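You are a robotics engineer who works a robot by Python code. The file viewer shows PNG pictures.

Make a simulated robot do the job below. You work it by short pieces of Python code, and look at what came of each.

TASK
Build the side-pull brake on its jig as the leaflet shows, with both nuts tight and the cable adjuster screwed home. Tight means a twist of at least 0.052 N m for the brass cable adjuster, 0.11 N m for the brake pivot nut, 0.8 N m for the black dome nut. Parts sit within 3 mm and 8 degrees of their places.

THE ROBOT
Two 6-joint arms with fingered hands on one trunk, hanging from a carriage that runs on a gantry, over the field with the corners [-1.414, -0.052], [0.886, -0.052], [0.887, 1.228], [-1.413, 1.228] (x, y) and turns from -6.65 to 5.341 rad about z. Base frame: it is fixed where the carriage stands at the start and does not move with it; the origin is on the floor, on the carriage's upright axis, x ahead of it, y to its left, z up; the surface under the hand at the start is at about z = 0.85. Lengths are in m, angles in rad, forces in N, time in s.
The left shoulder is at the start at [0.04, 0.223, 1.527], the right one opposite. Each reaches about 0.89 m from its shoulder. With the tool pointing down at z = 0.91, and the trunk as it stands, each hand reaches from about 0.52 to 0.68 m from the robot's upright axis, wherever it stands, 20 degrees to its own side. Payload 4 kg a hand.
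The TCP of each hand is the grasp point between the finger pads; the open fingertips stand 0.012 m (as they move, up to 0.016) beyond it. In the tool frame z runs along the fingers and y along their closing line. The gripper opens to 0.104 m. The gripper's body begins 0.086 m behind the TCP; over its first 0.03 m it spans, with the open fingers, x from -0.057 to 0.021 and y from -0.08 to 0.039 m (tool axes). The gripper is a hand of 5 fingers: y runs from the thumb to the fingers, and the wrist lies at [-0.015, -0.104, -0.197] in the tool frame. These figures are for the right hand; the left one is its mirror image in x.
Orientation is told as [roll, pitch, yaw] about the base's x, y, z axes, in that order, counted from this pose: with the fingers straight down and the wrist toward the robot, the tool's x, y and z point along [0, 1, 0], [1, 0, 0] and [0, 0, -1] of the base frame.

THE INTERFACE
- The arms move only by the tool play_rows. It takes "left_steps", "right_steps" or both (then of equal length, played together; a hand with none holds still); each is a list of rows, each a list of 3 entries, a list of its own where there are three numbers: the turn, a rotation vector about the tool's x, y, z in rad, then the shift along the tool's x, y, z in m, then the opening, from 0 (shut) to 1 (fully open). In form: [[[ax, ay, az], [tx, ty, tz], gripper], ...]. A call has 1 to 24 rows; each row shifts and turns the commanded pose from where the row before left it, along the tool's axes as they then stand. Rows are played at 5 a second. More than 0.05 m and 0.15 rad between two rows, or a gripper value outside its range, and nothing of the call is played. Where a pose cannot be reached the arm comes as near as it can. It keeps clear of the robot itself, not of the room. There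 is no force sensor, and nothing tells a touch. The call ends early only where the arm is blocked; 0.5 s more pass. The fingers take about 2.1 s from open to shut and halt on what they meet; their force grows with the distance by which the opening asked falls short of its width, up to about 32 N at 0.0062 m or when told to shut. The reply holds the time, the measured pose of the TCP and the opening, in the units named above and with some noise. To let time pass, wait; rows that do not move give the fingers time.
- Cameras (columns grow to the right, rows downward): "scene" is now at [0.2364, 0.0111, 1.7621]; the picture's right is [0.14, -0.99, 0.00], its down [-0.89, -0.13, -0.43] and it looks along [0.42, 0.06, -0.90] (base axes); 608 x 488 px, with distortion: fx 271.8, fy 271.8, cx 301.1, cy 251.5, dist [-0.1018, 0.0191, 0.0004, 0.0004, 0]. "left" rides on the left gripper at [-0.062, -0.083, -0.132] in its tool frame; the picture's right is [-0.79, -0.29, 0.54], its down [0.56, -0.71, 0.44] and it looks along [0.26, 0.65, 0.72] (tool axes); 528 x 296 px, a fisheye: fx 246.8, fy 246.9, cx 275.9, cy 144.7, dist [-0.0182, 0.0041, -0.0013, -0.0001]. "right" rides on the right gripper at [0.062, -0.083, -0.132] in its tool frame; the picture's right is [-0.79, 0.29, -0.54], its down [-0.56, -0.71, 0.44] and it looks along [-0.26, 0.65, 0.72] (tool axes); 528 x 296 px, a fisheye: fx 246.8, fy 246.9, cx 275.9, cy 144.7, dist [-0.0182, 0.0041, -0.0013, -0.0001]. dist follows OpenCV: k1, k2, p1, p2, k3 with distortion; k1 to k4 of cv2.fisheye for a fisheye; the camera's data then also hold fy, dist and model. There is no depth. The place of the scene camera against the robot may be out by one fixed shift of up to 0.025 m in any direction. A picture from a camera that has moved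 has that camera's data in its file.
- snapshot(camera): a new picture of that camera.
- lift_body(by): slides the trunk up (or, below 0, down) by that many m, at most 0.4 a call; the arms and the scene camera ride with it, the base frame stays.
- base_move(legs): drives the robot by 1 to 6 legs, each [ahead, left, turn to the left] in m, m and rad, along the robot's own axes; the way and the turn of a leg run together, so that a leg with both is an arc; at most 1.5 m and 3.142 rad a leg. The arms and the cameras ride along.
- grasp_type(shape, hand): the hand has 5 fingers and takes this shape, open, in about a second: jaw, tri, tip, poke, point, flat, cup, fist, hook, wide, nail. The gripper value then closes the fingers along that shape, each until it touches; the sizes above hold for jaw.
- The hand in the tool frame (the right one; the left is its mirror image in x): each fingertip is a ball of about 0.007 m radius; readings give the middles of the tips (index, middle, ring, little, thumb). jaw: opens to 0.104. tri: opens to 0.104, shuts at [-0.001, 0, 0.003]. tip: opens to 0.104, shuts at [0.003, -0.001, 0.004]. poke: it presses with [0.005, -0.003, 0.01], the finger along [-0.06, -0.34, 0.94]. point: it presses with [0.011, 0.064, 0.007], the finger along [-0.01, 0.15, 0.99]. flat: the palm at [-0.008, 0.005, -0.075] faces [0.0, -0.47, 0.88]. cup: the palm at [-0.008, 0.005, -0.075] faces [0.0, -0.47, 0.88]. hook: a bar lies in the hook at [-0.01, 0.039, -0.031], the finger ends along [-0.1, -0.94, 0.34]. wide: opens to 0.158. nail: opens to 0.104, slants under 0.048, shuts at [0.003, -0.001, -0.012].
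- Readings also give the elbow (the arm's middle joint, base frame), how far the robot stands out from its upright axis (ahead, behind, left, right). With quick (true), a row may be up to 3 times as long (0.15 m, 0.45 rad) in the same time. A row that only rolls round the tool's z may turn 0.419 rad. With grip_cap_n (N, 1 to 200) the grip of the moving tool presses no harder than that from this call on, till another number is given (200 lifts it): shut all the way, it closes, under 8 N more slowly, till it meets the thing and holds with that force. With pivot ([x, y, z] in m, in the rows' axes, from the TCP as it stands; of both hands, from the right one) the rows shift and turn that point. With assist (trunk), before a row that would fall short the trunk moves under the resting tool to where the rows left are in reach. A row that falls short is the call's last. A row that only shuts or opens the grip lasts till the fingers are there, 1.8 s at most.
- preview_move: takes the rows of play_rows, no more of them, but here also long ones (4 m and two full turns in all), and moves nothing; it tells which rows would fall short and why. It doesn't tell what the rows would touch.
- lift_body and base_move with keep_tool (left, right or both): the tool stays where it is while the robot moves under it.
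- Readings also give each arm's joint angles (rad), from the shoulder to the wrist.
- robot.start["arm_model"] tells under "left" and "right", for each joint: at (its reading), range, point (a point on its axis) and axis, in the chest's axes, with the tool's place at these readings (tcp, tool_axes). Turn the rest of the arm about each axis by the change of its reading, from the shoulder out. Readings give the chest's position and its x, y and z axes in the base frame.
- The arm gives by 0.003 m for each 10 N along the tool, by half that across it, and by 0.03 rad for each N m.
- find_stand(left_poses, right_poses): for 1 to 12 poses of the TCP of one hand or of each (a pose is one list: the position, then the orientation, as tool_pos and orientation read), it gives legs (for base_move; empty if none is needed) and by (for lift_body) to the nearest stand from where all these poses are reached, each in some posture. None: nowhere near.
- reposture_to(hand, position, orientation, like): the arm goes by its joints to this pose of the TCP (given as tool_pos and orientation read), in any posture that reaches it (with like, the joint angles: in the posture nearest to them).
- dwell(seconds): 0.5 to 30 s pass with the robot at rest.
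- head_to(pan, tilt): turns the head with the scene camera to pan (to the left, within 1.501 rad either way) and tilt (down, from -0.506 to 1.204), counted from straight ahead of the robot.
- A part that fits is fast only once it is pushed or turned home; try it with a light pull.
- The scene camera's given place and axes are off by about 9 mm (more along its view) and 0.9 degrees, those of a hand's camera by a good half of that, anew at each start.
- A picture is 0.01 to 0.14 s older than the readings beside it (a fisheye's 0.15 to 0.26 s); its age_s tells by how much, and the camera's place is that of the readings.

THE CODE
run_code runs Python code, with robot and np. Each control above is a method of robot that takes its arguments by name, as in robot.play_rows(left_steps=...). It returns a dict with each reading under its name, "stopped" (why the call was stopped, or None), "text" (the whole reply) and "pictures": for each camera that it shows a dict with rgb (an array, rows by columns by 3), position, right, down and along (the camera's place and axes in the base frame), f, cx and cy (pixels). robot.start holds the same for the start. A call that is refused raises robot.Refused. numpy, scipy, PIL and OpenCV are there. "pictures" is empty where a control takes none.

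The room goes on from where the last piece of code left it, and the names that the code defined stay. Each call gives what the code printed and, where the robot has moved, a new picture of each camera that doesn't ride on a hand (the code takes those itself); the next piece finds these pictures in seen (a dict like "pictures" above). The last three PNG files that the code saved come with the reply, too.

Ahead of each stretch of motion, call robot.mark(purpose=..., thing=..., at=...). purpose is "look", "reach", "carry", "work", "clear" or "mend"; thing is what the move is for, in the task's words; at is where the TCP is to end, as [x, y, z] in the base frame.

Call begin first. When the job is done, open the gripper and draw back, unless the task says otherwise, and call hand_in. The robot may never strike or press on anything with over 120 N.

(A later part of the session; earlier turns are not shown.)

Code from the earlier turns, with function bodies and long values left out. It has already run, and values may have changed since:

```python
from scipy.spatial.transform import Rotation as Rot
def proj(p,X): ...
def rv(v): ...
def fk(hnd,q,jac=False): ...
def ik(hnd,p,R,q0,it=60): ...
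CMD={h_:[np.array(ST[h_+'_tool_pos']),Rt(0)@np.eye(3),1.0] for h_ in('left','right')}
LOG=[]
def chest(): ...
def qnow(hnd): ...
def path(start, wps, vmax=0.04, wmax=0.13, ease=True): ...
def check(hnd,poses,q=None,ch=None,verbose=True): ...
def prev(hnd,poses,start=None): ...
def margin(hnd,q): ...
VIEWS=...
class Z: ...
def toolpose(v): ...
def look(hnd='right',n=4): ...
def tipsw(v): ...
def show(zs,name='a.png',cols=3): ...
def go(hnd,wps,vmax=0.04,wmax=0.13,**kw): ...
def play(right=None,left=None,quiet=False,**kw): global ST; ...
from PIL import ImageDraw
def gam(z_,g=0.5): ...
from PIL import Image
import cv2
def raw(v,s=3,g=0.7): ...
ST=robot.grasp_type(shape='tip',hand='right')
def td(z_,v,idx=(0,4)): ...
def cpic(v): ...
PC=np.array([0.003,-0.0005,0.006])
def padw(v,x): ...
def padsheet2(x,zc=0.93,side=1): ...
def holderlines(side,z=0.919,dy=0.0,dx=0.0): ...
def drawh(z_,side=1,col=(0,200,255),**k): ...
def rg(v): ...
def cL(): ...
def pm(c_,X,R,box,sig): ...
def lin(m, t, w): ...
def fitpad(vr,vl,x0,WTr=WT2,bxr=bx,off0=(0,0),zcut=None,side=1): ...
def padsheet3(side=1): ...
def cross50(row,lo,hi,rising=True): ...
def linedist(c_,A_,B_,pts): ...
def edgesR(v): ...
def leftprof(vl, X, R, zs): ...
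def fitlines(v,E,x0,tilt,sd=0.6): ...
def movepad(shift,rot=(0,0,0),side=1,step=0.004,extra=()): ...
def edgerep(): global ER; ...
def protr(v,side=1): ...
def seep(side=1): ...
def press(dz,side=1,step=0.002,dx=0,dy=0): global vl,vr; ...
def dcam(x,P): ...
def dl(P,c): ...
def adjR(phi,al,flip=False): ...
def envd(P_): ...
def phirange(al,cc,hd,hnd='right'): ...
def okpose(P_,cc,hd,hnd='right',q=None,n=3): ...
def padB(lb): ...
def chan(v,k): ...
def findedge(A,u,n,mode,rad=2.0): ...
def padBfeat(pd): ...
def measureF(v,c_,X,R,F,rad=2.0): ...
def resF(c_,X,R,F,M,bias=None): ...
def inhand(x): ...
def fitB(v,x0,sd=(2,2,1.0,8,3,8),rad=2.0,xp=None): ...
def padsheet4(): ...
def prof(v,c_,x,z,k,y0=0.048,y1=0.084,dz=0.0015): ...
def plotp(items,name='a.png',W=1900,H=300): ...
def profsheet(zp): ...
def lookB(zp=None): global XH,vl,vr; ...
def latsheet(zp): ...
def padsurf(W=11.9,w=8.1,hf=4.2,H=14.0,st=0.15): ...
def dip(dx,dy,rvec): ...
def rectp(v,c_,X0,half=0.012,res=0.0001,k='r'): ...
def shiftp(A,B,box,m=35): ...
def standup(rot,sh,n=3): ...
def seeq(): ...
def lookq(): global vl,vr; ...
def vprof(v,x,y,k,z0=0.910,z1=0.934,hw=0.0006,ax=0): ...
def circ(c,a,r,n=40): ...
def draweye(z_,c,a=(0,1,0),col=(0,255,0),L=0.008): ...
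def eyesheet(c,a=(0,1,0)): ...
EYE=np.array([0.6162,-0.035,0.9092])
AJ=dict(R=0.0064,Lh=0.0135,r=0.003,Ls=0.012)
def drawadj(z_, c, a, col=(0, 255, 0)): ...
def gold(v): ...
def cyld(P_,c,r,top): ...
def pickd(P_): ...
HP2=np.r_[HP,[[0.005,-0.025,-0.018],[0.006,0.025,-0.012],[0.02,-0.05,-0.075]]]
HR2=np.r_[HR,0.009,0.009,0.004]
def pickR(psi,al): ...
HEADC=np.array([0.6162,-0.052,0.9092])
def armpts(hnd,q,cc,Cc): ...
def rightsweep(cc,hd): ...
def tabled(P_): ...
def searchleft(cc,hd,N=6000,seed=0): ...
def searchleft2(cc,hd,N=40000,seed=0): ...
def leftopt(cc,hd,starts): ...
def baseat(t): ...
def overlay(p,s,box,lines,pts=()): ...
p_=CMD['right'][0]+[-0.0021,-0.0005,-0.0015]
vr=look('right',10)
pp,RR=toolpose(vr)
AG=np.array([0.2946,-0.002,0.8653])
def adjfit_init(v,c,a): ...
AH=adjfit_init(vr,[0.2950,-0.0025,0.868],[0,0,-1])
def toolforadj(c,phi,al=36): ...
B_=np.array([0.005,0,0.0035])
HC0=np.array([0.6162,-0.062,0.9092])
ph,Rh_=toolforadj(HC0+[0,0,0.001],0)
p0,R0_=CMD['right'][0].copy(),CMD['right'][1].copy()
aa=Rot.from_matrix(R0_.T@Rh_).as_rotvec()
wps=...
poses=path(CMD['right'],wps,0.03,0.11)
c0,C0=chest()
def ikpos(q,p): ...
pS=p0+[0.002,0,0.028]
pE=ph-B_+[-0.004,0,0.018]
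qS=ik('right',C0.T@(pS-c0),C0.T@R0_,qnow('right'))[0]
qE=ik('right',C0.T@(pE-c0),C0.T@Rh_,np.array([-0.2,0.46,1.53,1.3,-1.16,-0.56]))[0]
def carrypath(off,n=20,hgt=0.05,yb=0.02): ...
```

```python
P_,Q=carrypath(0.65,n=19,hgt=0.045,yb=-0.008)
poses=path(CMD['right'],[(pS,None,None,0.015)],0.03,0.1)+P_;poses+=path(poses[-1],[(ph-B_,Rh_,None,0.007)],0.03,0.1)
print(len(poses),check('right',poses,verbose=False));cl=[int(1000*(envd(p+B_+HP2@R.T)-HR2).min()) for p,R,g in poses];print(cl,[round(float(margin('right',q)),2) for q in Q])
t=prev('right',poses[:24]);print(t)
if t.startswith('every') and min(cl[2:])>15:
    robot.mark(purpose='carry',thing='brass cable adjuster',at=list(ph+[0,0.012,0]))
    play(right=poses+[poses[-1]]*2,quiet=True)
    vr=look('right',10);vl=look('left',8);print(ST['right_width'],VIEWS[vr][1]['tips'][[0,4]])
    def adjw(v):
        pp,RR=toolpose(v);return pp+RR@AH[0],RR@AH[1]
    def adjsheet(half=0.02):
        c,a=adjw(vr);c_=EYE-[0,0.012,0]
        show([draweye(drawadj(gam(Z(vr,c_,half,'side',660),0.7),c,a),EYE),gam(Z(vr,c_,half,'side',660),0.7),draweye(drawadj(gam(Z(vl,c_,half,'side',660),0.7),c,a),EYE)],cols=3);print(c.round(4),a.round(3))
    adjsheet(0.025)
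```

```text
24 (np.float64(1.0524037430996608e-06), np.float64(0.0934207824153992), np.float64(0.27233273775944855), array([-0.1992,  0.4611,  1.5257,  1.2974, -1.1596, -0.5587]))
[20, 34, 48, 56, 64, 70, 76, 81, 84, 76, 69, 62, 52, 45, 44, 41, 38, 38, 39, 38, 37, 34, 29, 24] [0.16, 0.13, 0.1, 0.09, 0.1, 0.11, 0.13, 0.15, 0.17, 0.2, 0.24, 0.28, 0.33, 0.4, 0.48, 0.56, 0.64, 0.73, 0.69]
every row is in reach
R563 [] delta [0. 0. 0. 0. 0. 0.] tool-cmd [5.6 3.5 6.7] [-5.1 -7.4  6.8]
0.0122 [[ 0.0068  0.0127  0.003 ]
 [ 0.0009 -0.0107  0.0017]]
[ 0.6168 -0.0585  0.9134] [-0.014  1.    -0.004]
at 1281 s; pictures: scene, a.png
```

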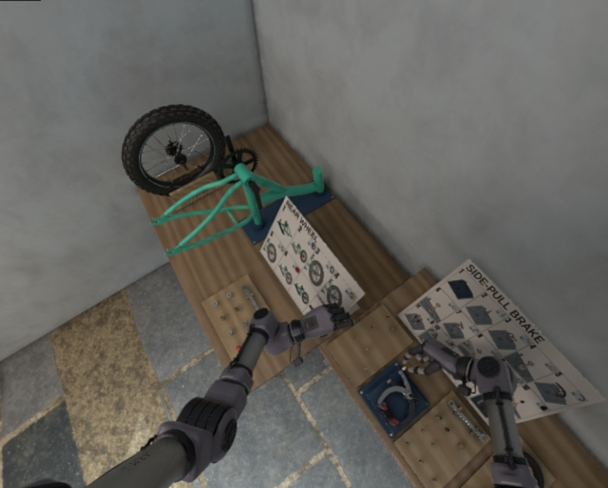

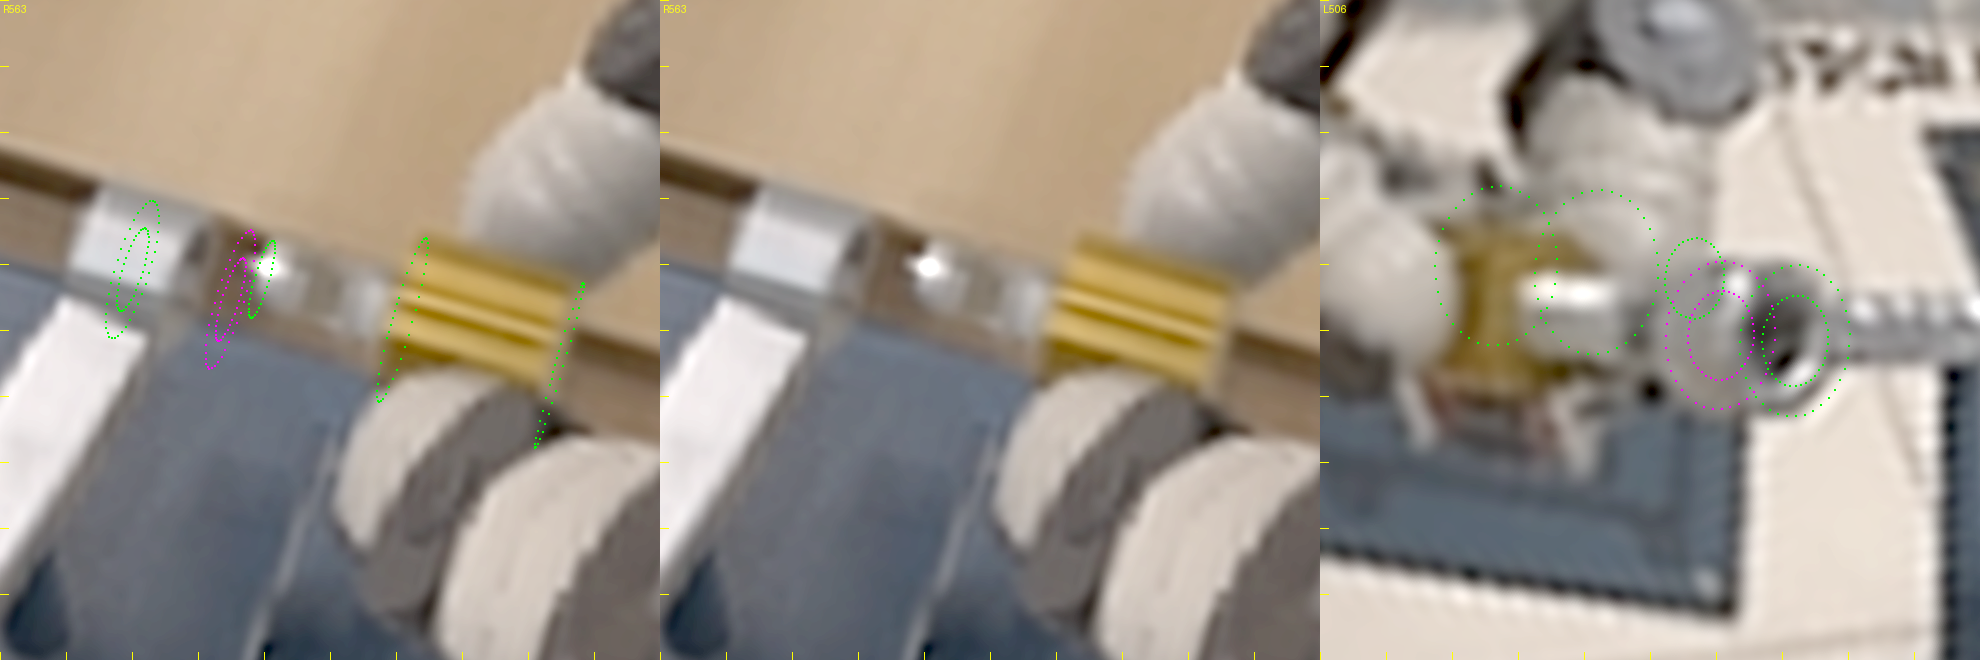

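```python
def axisview(v,c0_,s0=-0.035,s1=0.012,hw=0.012,res=0.00005,g=0.7,off=(0,0,0),c_=None,lines=(),label=''):
    c_=cpic(v) if c_ is None else c_;O=np.array(c0_)+off;n=c_['position']-O;n[1]=0;n/=np.linalg.norm(n);tv=np.cross(n,[0,1,0]);tv*=np.sign(tv[2]+tv[0]*0.5)
    ss,tt=np.meshgrid(np.arange(s0,s1,res),np.arange(hw,-hw,-res));P_=O+ss[...,None]*np.array([0,1.,0])+tt[...,None]*tv
    u_=np.array(proj(c_,P_.reshape(-1,3))).reshape(ss.shape+(2,)).astype(np.float32);im=cv2.remap(np.array(VIEWS[v][1]['rgb'],np.float32),u_[...,0],u_[...,1],cv2.INTER_CUBIC)
    I_=Image.fromarray((255*(np.clip(im,0,255)/np.percentile(im,99))**g).clip(0,255).astype(np.uint8));D_=ImageDraw.Draw(I_)
    for s in np.arange(np.ceil(s0*1000),s1*1000):
        x=(s*1e-3-s0)/res;D_.line([x,I_.height-(12 if s%5==0 else 5),x,I_.height],fill=(255,255,0))
        if s%5==0:D_.text((x+2,I_.height-24),'%d'%s,fill=(255,255,0))
    for t in np.arange(-np.floor(hw*1000),hw*1000):
        y=(hw-t*1e-3)/res;D_.line([0,y,12 if t%5==0 else 5,y],fill=(255,255,0))
    for t in lines:
        y=(hw-t*1e-3)/res
        for x in range(0,I_.width,14):D_.line([x,y,x+2,y],fill=(0,255,0))
    D_.text((15,2),'%s t=(%.2f,%.2f) %s'%(v,tv[0],tv[2],label),fill=(255,255,0));return I_
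def sheet(ims,cols,name='a.png'):
    w,h_=max(i.width for i in ims),max(i.height for i in ims);W_=Image.new('RGB',(w*cols,h_*((len(ims)+cols-1)//cols)))
    for k,i in enumerate(ims):W_.paste(i,((k%cols)*w,(k//cols)*h_))
    W_.save(name)
sheet([axisview(vr,EYE,lines=(0,)),axisview(vl,EYE,lines=(0,)),axisview(vr,EYE,g=1.3),axisview('L505',EYE,lines=(0,))],2)
print(cpic(vr)['position'],cpic(vl)['position']);raw(vr).save('raw.png')
```

```text
[ 0.5411 -0.0728  1.0644] [0.8067 0.1695 0.9284]
at 1281 s; pictures: a.png, raw.png
```

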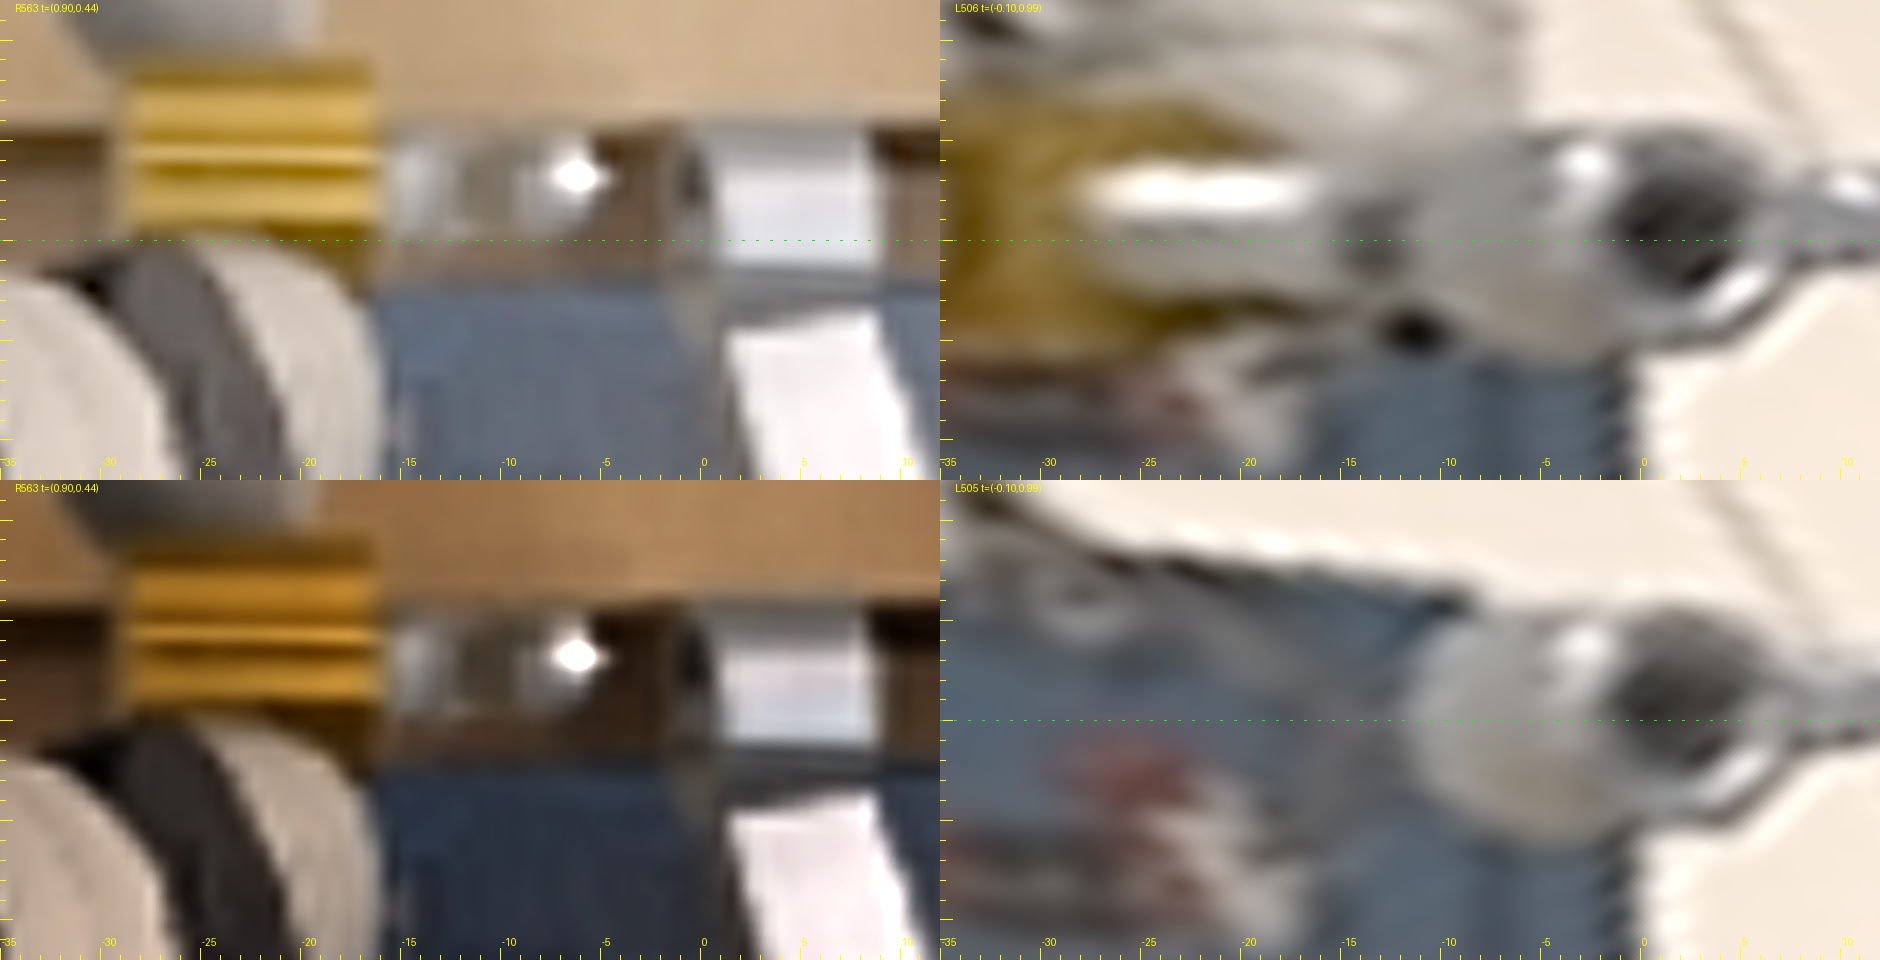

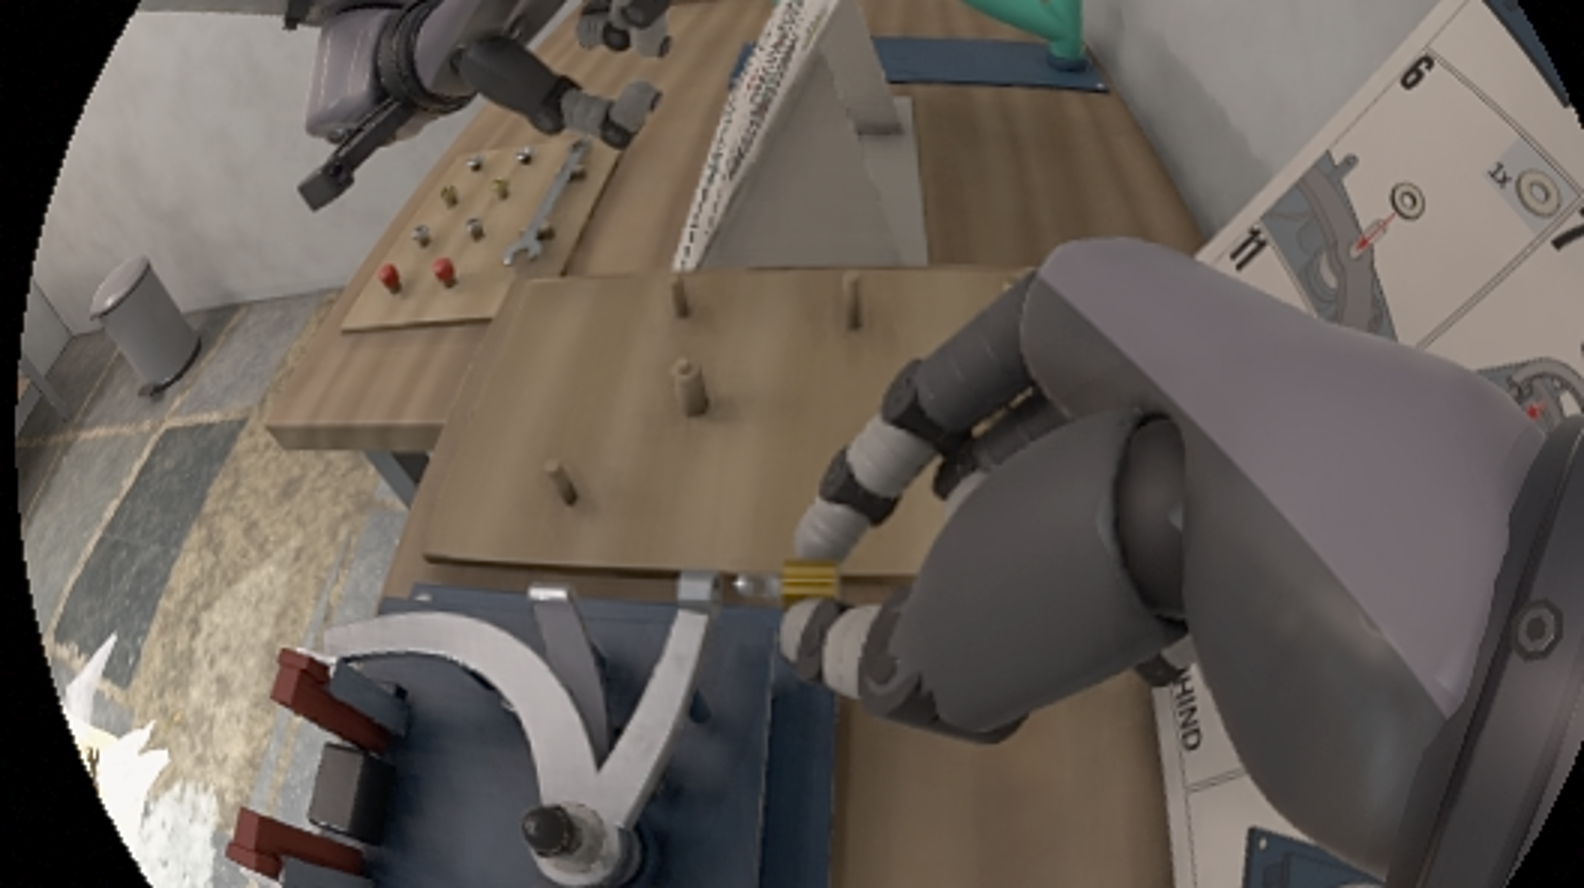

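```python
def adjmove(sh,step=0.002,hold=2,**kw):
    go('right',[(CMD['right'][0]+np.array(sh)*1e-3,None,None,step)]+[(None,None,None)]*hold,quiet=True,**kw)
def adjlook(n=10):
    global vr,vl
    pv=(vr,vl);vr=look('right',n);vl=look('left',n);print(ST['right_width'],VIEWS[vr][1]['tips'][[0,4]].tolist(),((np.array(ST['right_tool_pos'])-CMD['right'][0])*1000).round(1))
    sheet([axisview(vr,EYE,lines=(0,)),axisview(vl,EYE,lines=(0,)),axisview(pv[0],EYE,lines=(0,)),axisview(pv[1],EYE,lines=(0,))],2)
adjmove((-2.1,3.0,-0.9));adjlook()
```

```text
R564 [] delta [0. 0. 0. 0. 0. 0.] tool-cmd [5.7 3.1 4.7] [-6.4 -6.9  6.6]
0.0123 [[0.0068, 0.0127, 0.003], [0.0005, -0.0093, 0.0023]] [5.9 2.6 6.1]
at 1281 s; pictures: scene, a.png
```

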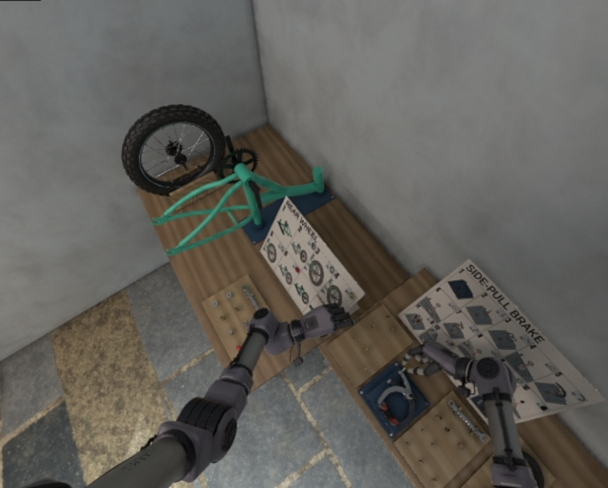

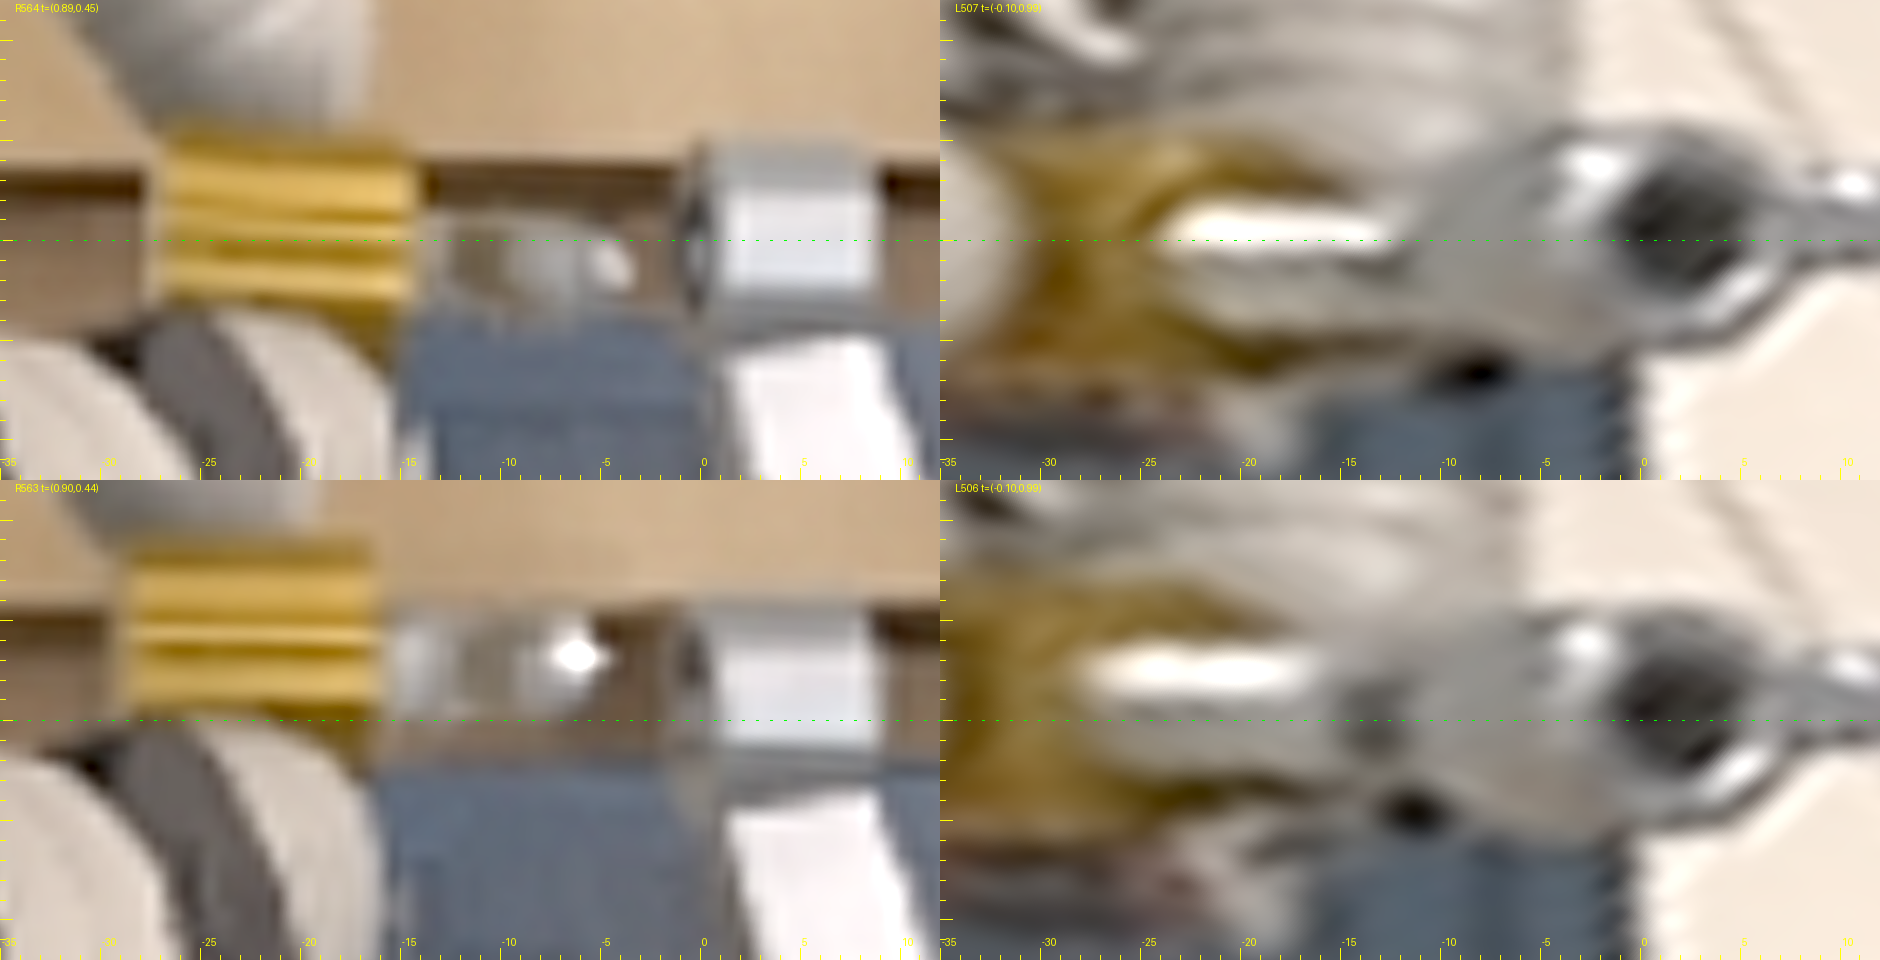

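```python
import inspect
robot.mark(purpose='carry',thing='brass cable adjuster',at=[0.616,-0.047,0.909])
adjmove([0.5,1.5,1.2])
adjlook()
```

```text
R565 [] delta [0. 0. 0. 0. 0. 0.] tool-cmd [6.3 3.3 5.3] [-6.2 -5.9  5. ]
0.0123 [[0.0068, 0.0127, 0.003], [0.0, -0.0108, 0.0026]] [5.6 2.4 4. ]
at 1282 s; pictures: scene, a.png
```

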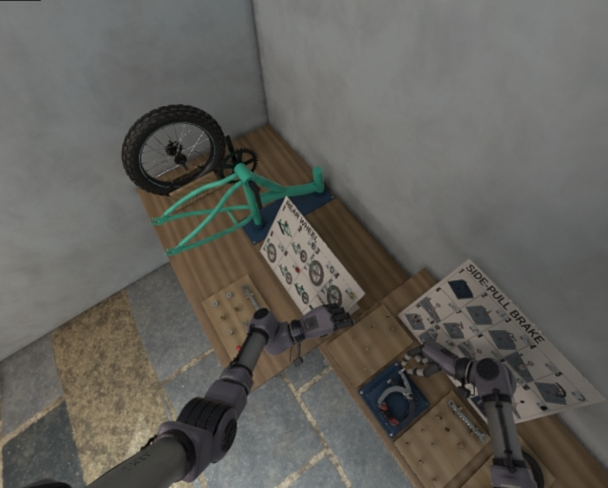

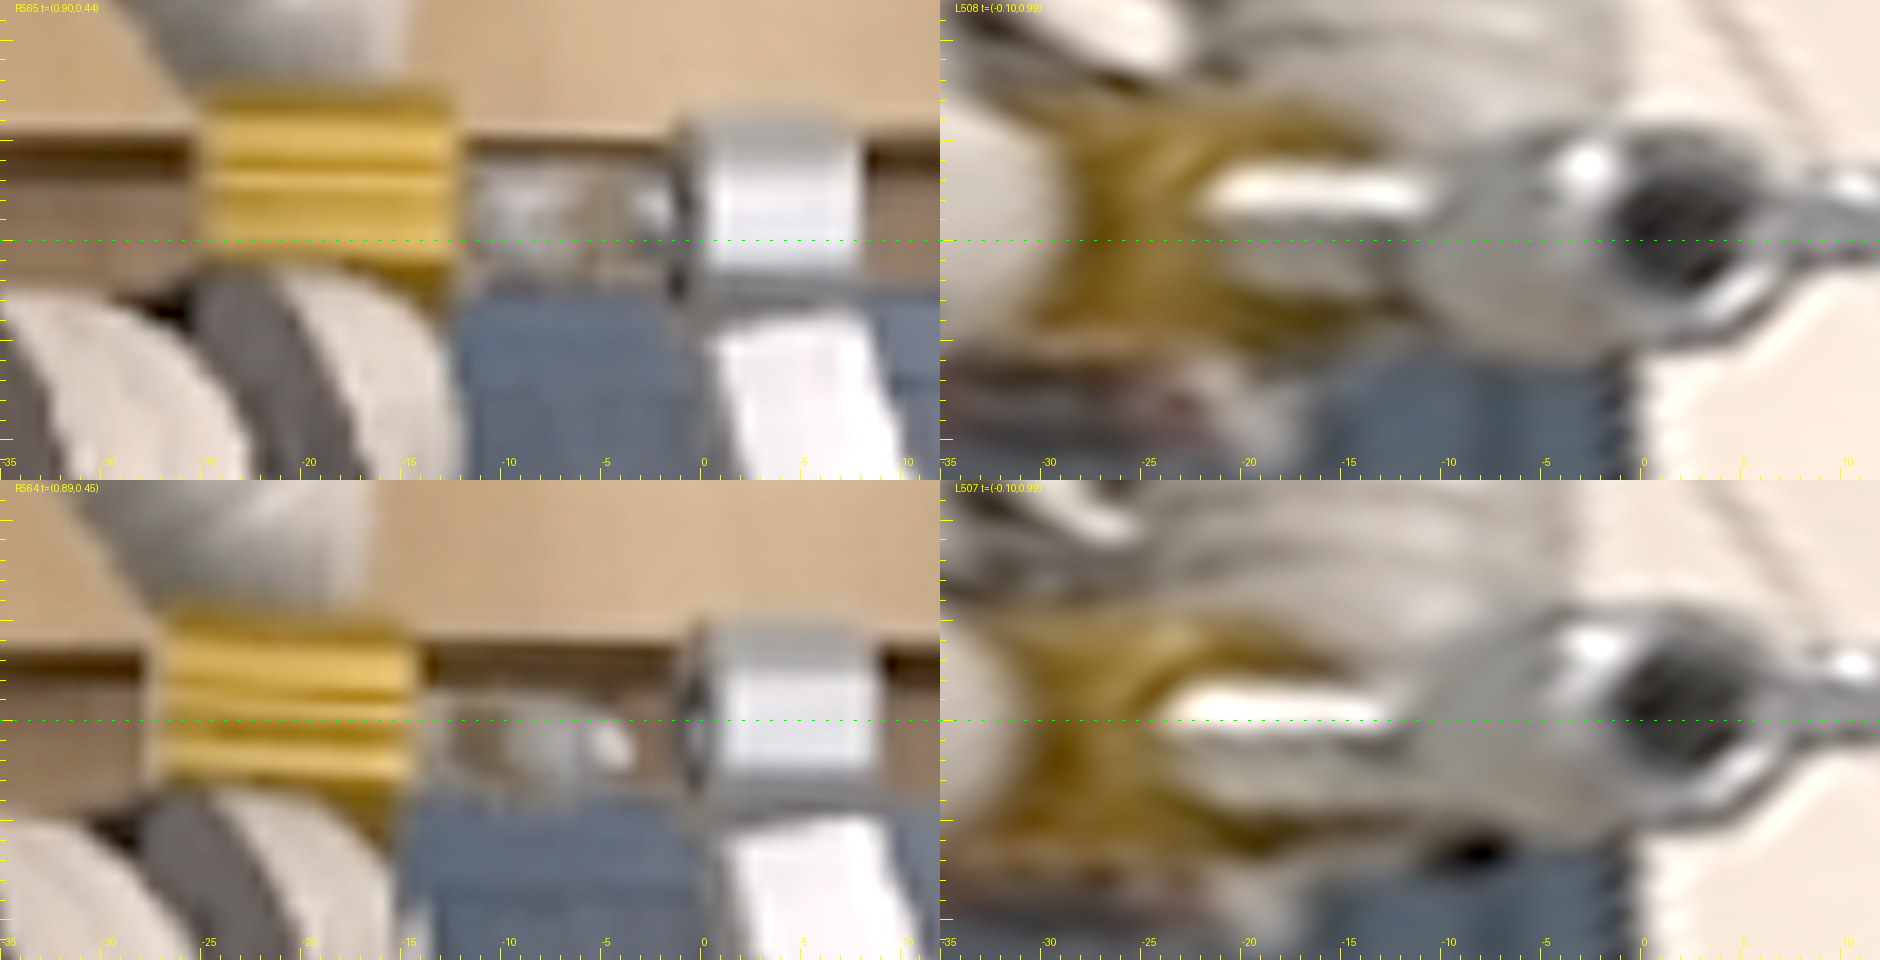

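```python
adjmove([0,3.5,0],step=0.0012)
adjlook()
```

```text
R566 [] delta [0. 0. 0. 0. 0. 0.] tool-cmd [5.7 2.9 6.2] [-6.1 -6.1  6.2]
0.0074 [[0.0066, 0.0084, 0.0031], [0.0001, -0.0071, 0.0025]] [6.7 0.8 4. ]
at 1284 s; pictures: scene, a.png
```

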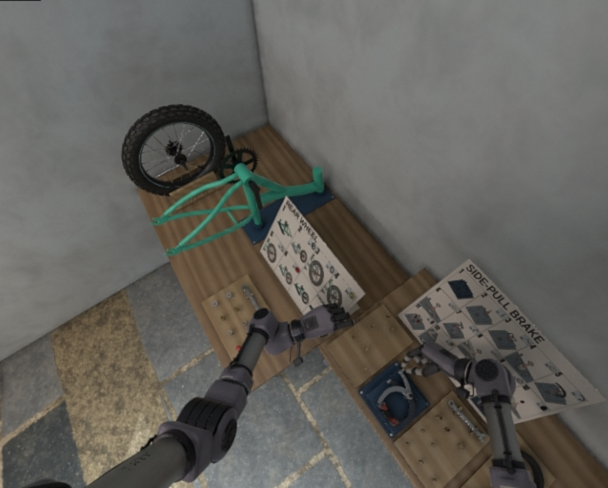

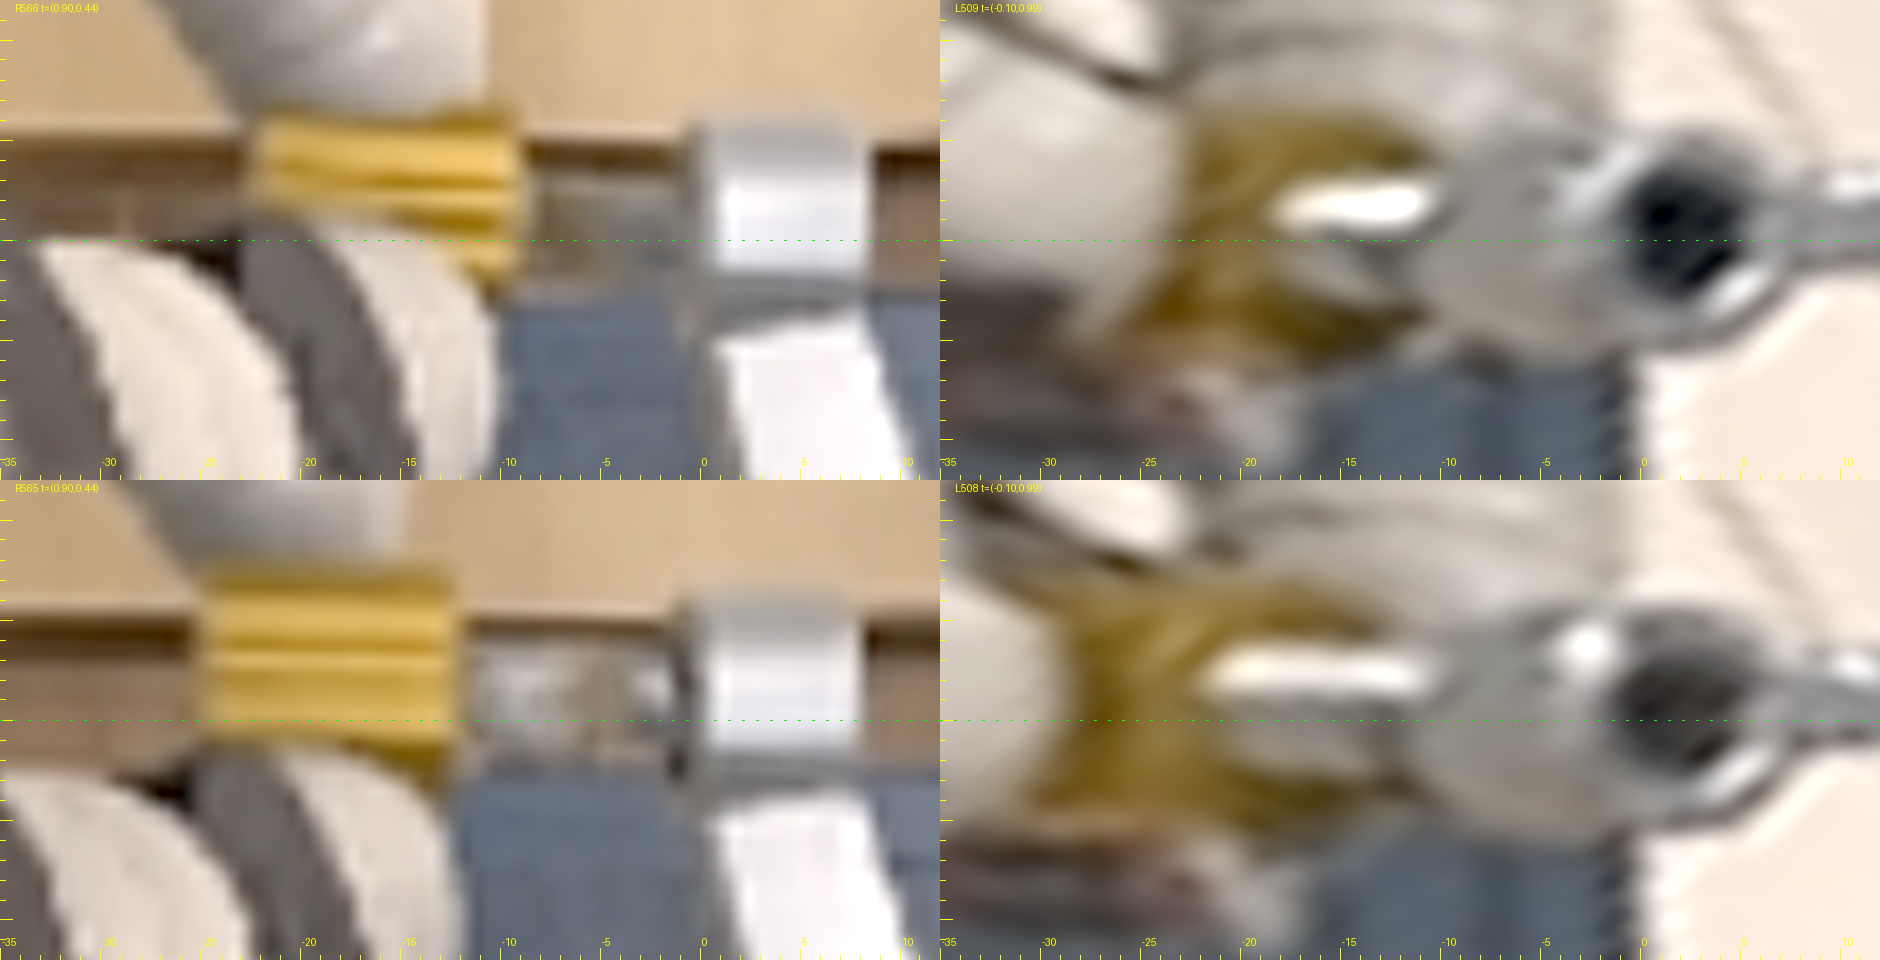

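```python
def zoomraw(v,X,half=40,sc=8):
    c_=cpic(v);u_=np.array(proj(c_,np.array([X]))).ravel();im=np.array(VIEWS[v][1]['rgb'],np.float32)
    M_=np.array([[sc,0,half*sc-sc*u_[0]],[0,sc,half*sc-sc*u_[1]]],np.float32)
    o=cv2.warpAffine(im,M_,(2*half*sc,2*half*sc),flags=cv2.INTER_CUBIC)
    I_=Image.fromarray((255*(np.clip(o,0,255)/np.percentile(o,99))**0.7).clip(0,255).astype(np.uint8));ImageDraw.Draw(I_).text((4,4),v,fill=(255,255,0));return I_
vr2=look('right',10);vl2=look('left',10)
print(VIEWS[vr2][1]['tips'],ST['right_width'])
sheet([zoomraw('R565',HEADC,50,6),zoomraw('R566',HEADC,50,6),zoomraw(vr2,HEADC,50,6),zoomraw('L508',HEADC,25,12),zoomraw('L509',HEADC,25,12),zoomraw(vl2,HEADC,25,12)],3)
for v in ['R565','R566',vr2]:
    print(v,VIEWS[v][1]['tips'].tolist()); print(np.round(tipsw(v),4) if True else '')
```

```text
R567 [] delta [0. 0. 0. 0. 0. 0.] tool-cmd [5.7 2.9 6.2] [-6.1 -6.1  6.2]
[[ 0.0066  0.0084  0.0031]
 [-0.0099 -0.0015 -0.0589]
 [-0.0273 -0.0036 -0.0644]
 [-0.0431 -0.0071 -0.0707]
 [ 0.0001 -0.0071  0.0025]] 0.0074
R565 [[0.0068, 0.0127, 0.003], [-0.0099, -0.0015, -0.0589], [-0.0273, -0.0036, -0.0644], [-0.0431, -0.0071, -0.0707], [0.0, -0.0108, 0.0026]]
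[[ 0.6302 -0.0561  0.9151]
 [ 0.6071 -0.1015  0.9565]
 [ 0.6004 -0.1177  0.951 ]
 [ 0.5926 -0.1327  0.9472]
 [ 0.6058 -0.0558  0.9133]]
R566 [[0.0066, 0.0084, 0.0031], [-0.0099, -0.0015, -0.0589], [-0.0273, -0.0036, -0.0644], [-0.0431, -0.0071, -0.0707], [0.0001, -0.0071, 0.0025]]
[[ 0.6254 -0.052   0.9161]
 [ 0.6066 -0.0984  0.9575]
 [ 0.5998 -0.1146  0.9519]
 [ 0.5921 -0.1297  0.9481]
 [ 0.6088 -0.0536  0.914 ]]
R567 [[0.0066, 0.0084, 0.0031], [-0.0099, -0.0015, -0.0589], [-0.0273, -0.0036, -0.0644], [-0.0431, -0.0071, -0.0707], [0.0001, -0.0071, 0.0025]]
[[ 0.6254 -0.052   0.9161]
 [ 0.6066 -0.0984  0.9575]
 [ 0.5998 -0.1146  0.9519]
 [ 0.5921 -0.1297  0.9481]
 [ 0.6088 -0.0536  0.914 ]]
at 1284 s; pictures: a.png
```

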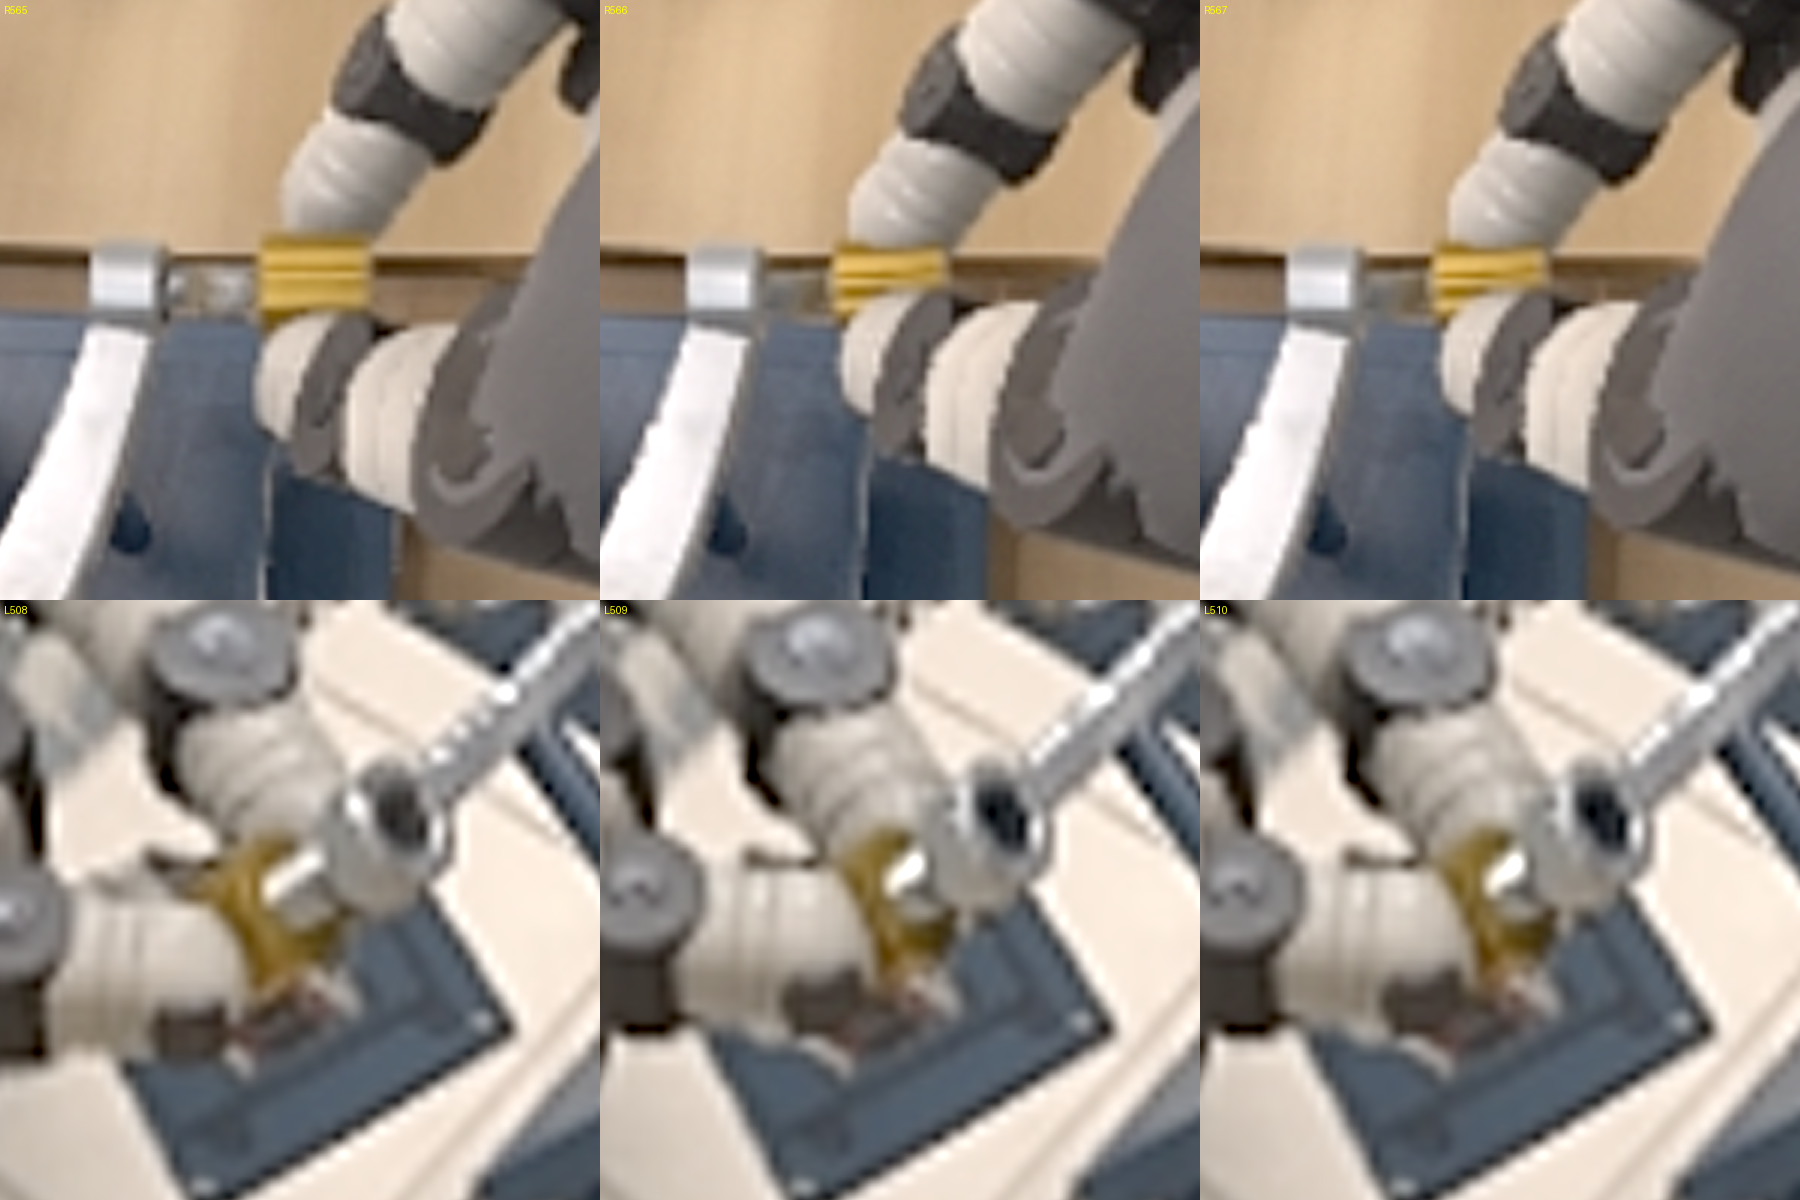

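```python
def zoomover(v,X,pts,half=40,sc=8,rad=0.007):
    I_=zoomraw(v,X,half,sc);c_=cpic(v);u0=np.array(proj(c_,np.array([X]))).ravel();D_=ImageDraw.Draw(I_)
    for P_ in pts:
        n=P_-c_['position'];n/=np.linalg.norm(n);a=np.cross(n,[0,0,1.]);a/=np.linalg.norm(a);b=np.cross(n,a)
        th=np.linspace(0,2*np.pi,40);C_=P_+rad*(np.cos(th)[:,None]*a+np.sin(th)[:,None]*b)
        u_=(np.array(proj(c_,C_))-u0)*sc+half*sc
        D_.line([tuple(x) for x in u_],fill=(255,0,0))
    return I_
ims=[]
for v,vl_ in [('R565','L508'),('R567','L510')]:
    T_=tipsw(v)[[0,4]]
    ims+= [zoomover(v,HEADC,T_,40,10),zoomover(vl_,HEADC,T_,20,20)]
sheet(ims,2)
for e in LOG[-14:]:
    print(e[0],e[3]['time_s'] if 'time_s' in e[3] else '',e[3].get('right_width'))
print(ST['text'])
```

```text
right 1257.8 0.014
right 1260.1 0.0
right 1261.8 0.0
right 1263.0 0.0
right 1264.1 0.0184
right 1271.3 0.0221
left 1271.3 0.0221
right 1272.4 0.0221
right 1274.7 0.0123
right 1280.0 0.0123
right 1280.5 0.0122
right 1281.4 0.0123
right 1282.1 0.0123
right 1283.6 0.0074
time_s: 1283.6
left_tool_pos: [0.8148, 0.0034, 0.9504]
left_orientation: [0.107, -1.105, -1.968]
left_width: 0.0202
left_shape: nail
left_fingertips: [[-0.0072, 0.016, -0.0123], [0.0094, -0.0041, -0.0475], [0.0262, -0.0072, -0.0554], [0.0423, -0.0093, -0.0618], [0.0004, -0.0186, -0.0133]]
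left_joint angles: [0.148, -0.141, 0.0, 0.833, 1.885, -1.232, -2.339]
left_elbow: [0.7867, 0.3955, 1.1876]
right_tool_pos: [0.6164, -0.059, 0.9132]
right_orientation: [0.624, 0.077, -0.249]
right_width: 0.0074
right_shape: tip
right_fingertips: [[0.0066, 0.0084, 0.0031], [-0.0099, -0.0015, -0.0589], [-0.0273, -0.0036, -0.0644], [-0.0431, -0.0071, -0.0707], [0.0001, -0.0071, 0.0025]]
right_joint angles: [-0.225, 0.45, 0.0, 1.58, 1.276, -1.155, -0.534]
right_elbow: [0.3213, 0.0765, 1.2119]
right joints allow a turn about the tool's z of: [2.443, -1.396]
trunk travel left (down, up): [-0.693, 0.107]
robot x, y, heading: [0.5781, 0.3513, -0.753]
stands out: [0.448, 0.094, 0.286, 0.484]
chest position: [0.5778, 0.3492, 1.5206]
chest axes: [[0.7301, -0.6834, 0.0], [0.6834, 0.7301, 0.0], [0.0, 0.0, 1.0]]
head pan, tilt: [0.145, 1.129]
at 1284 s; pictures: a.png
```

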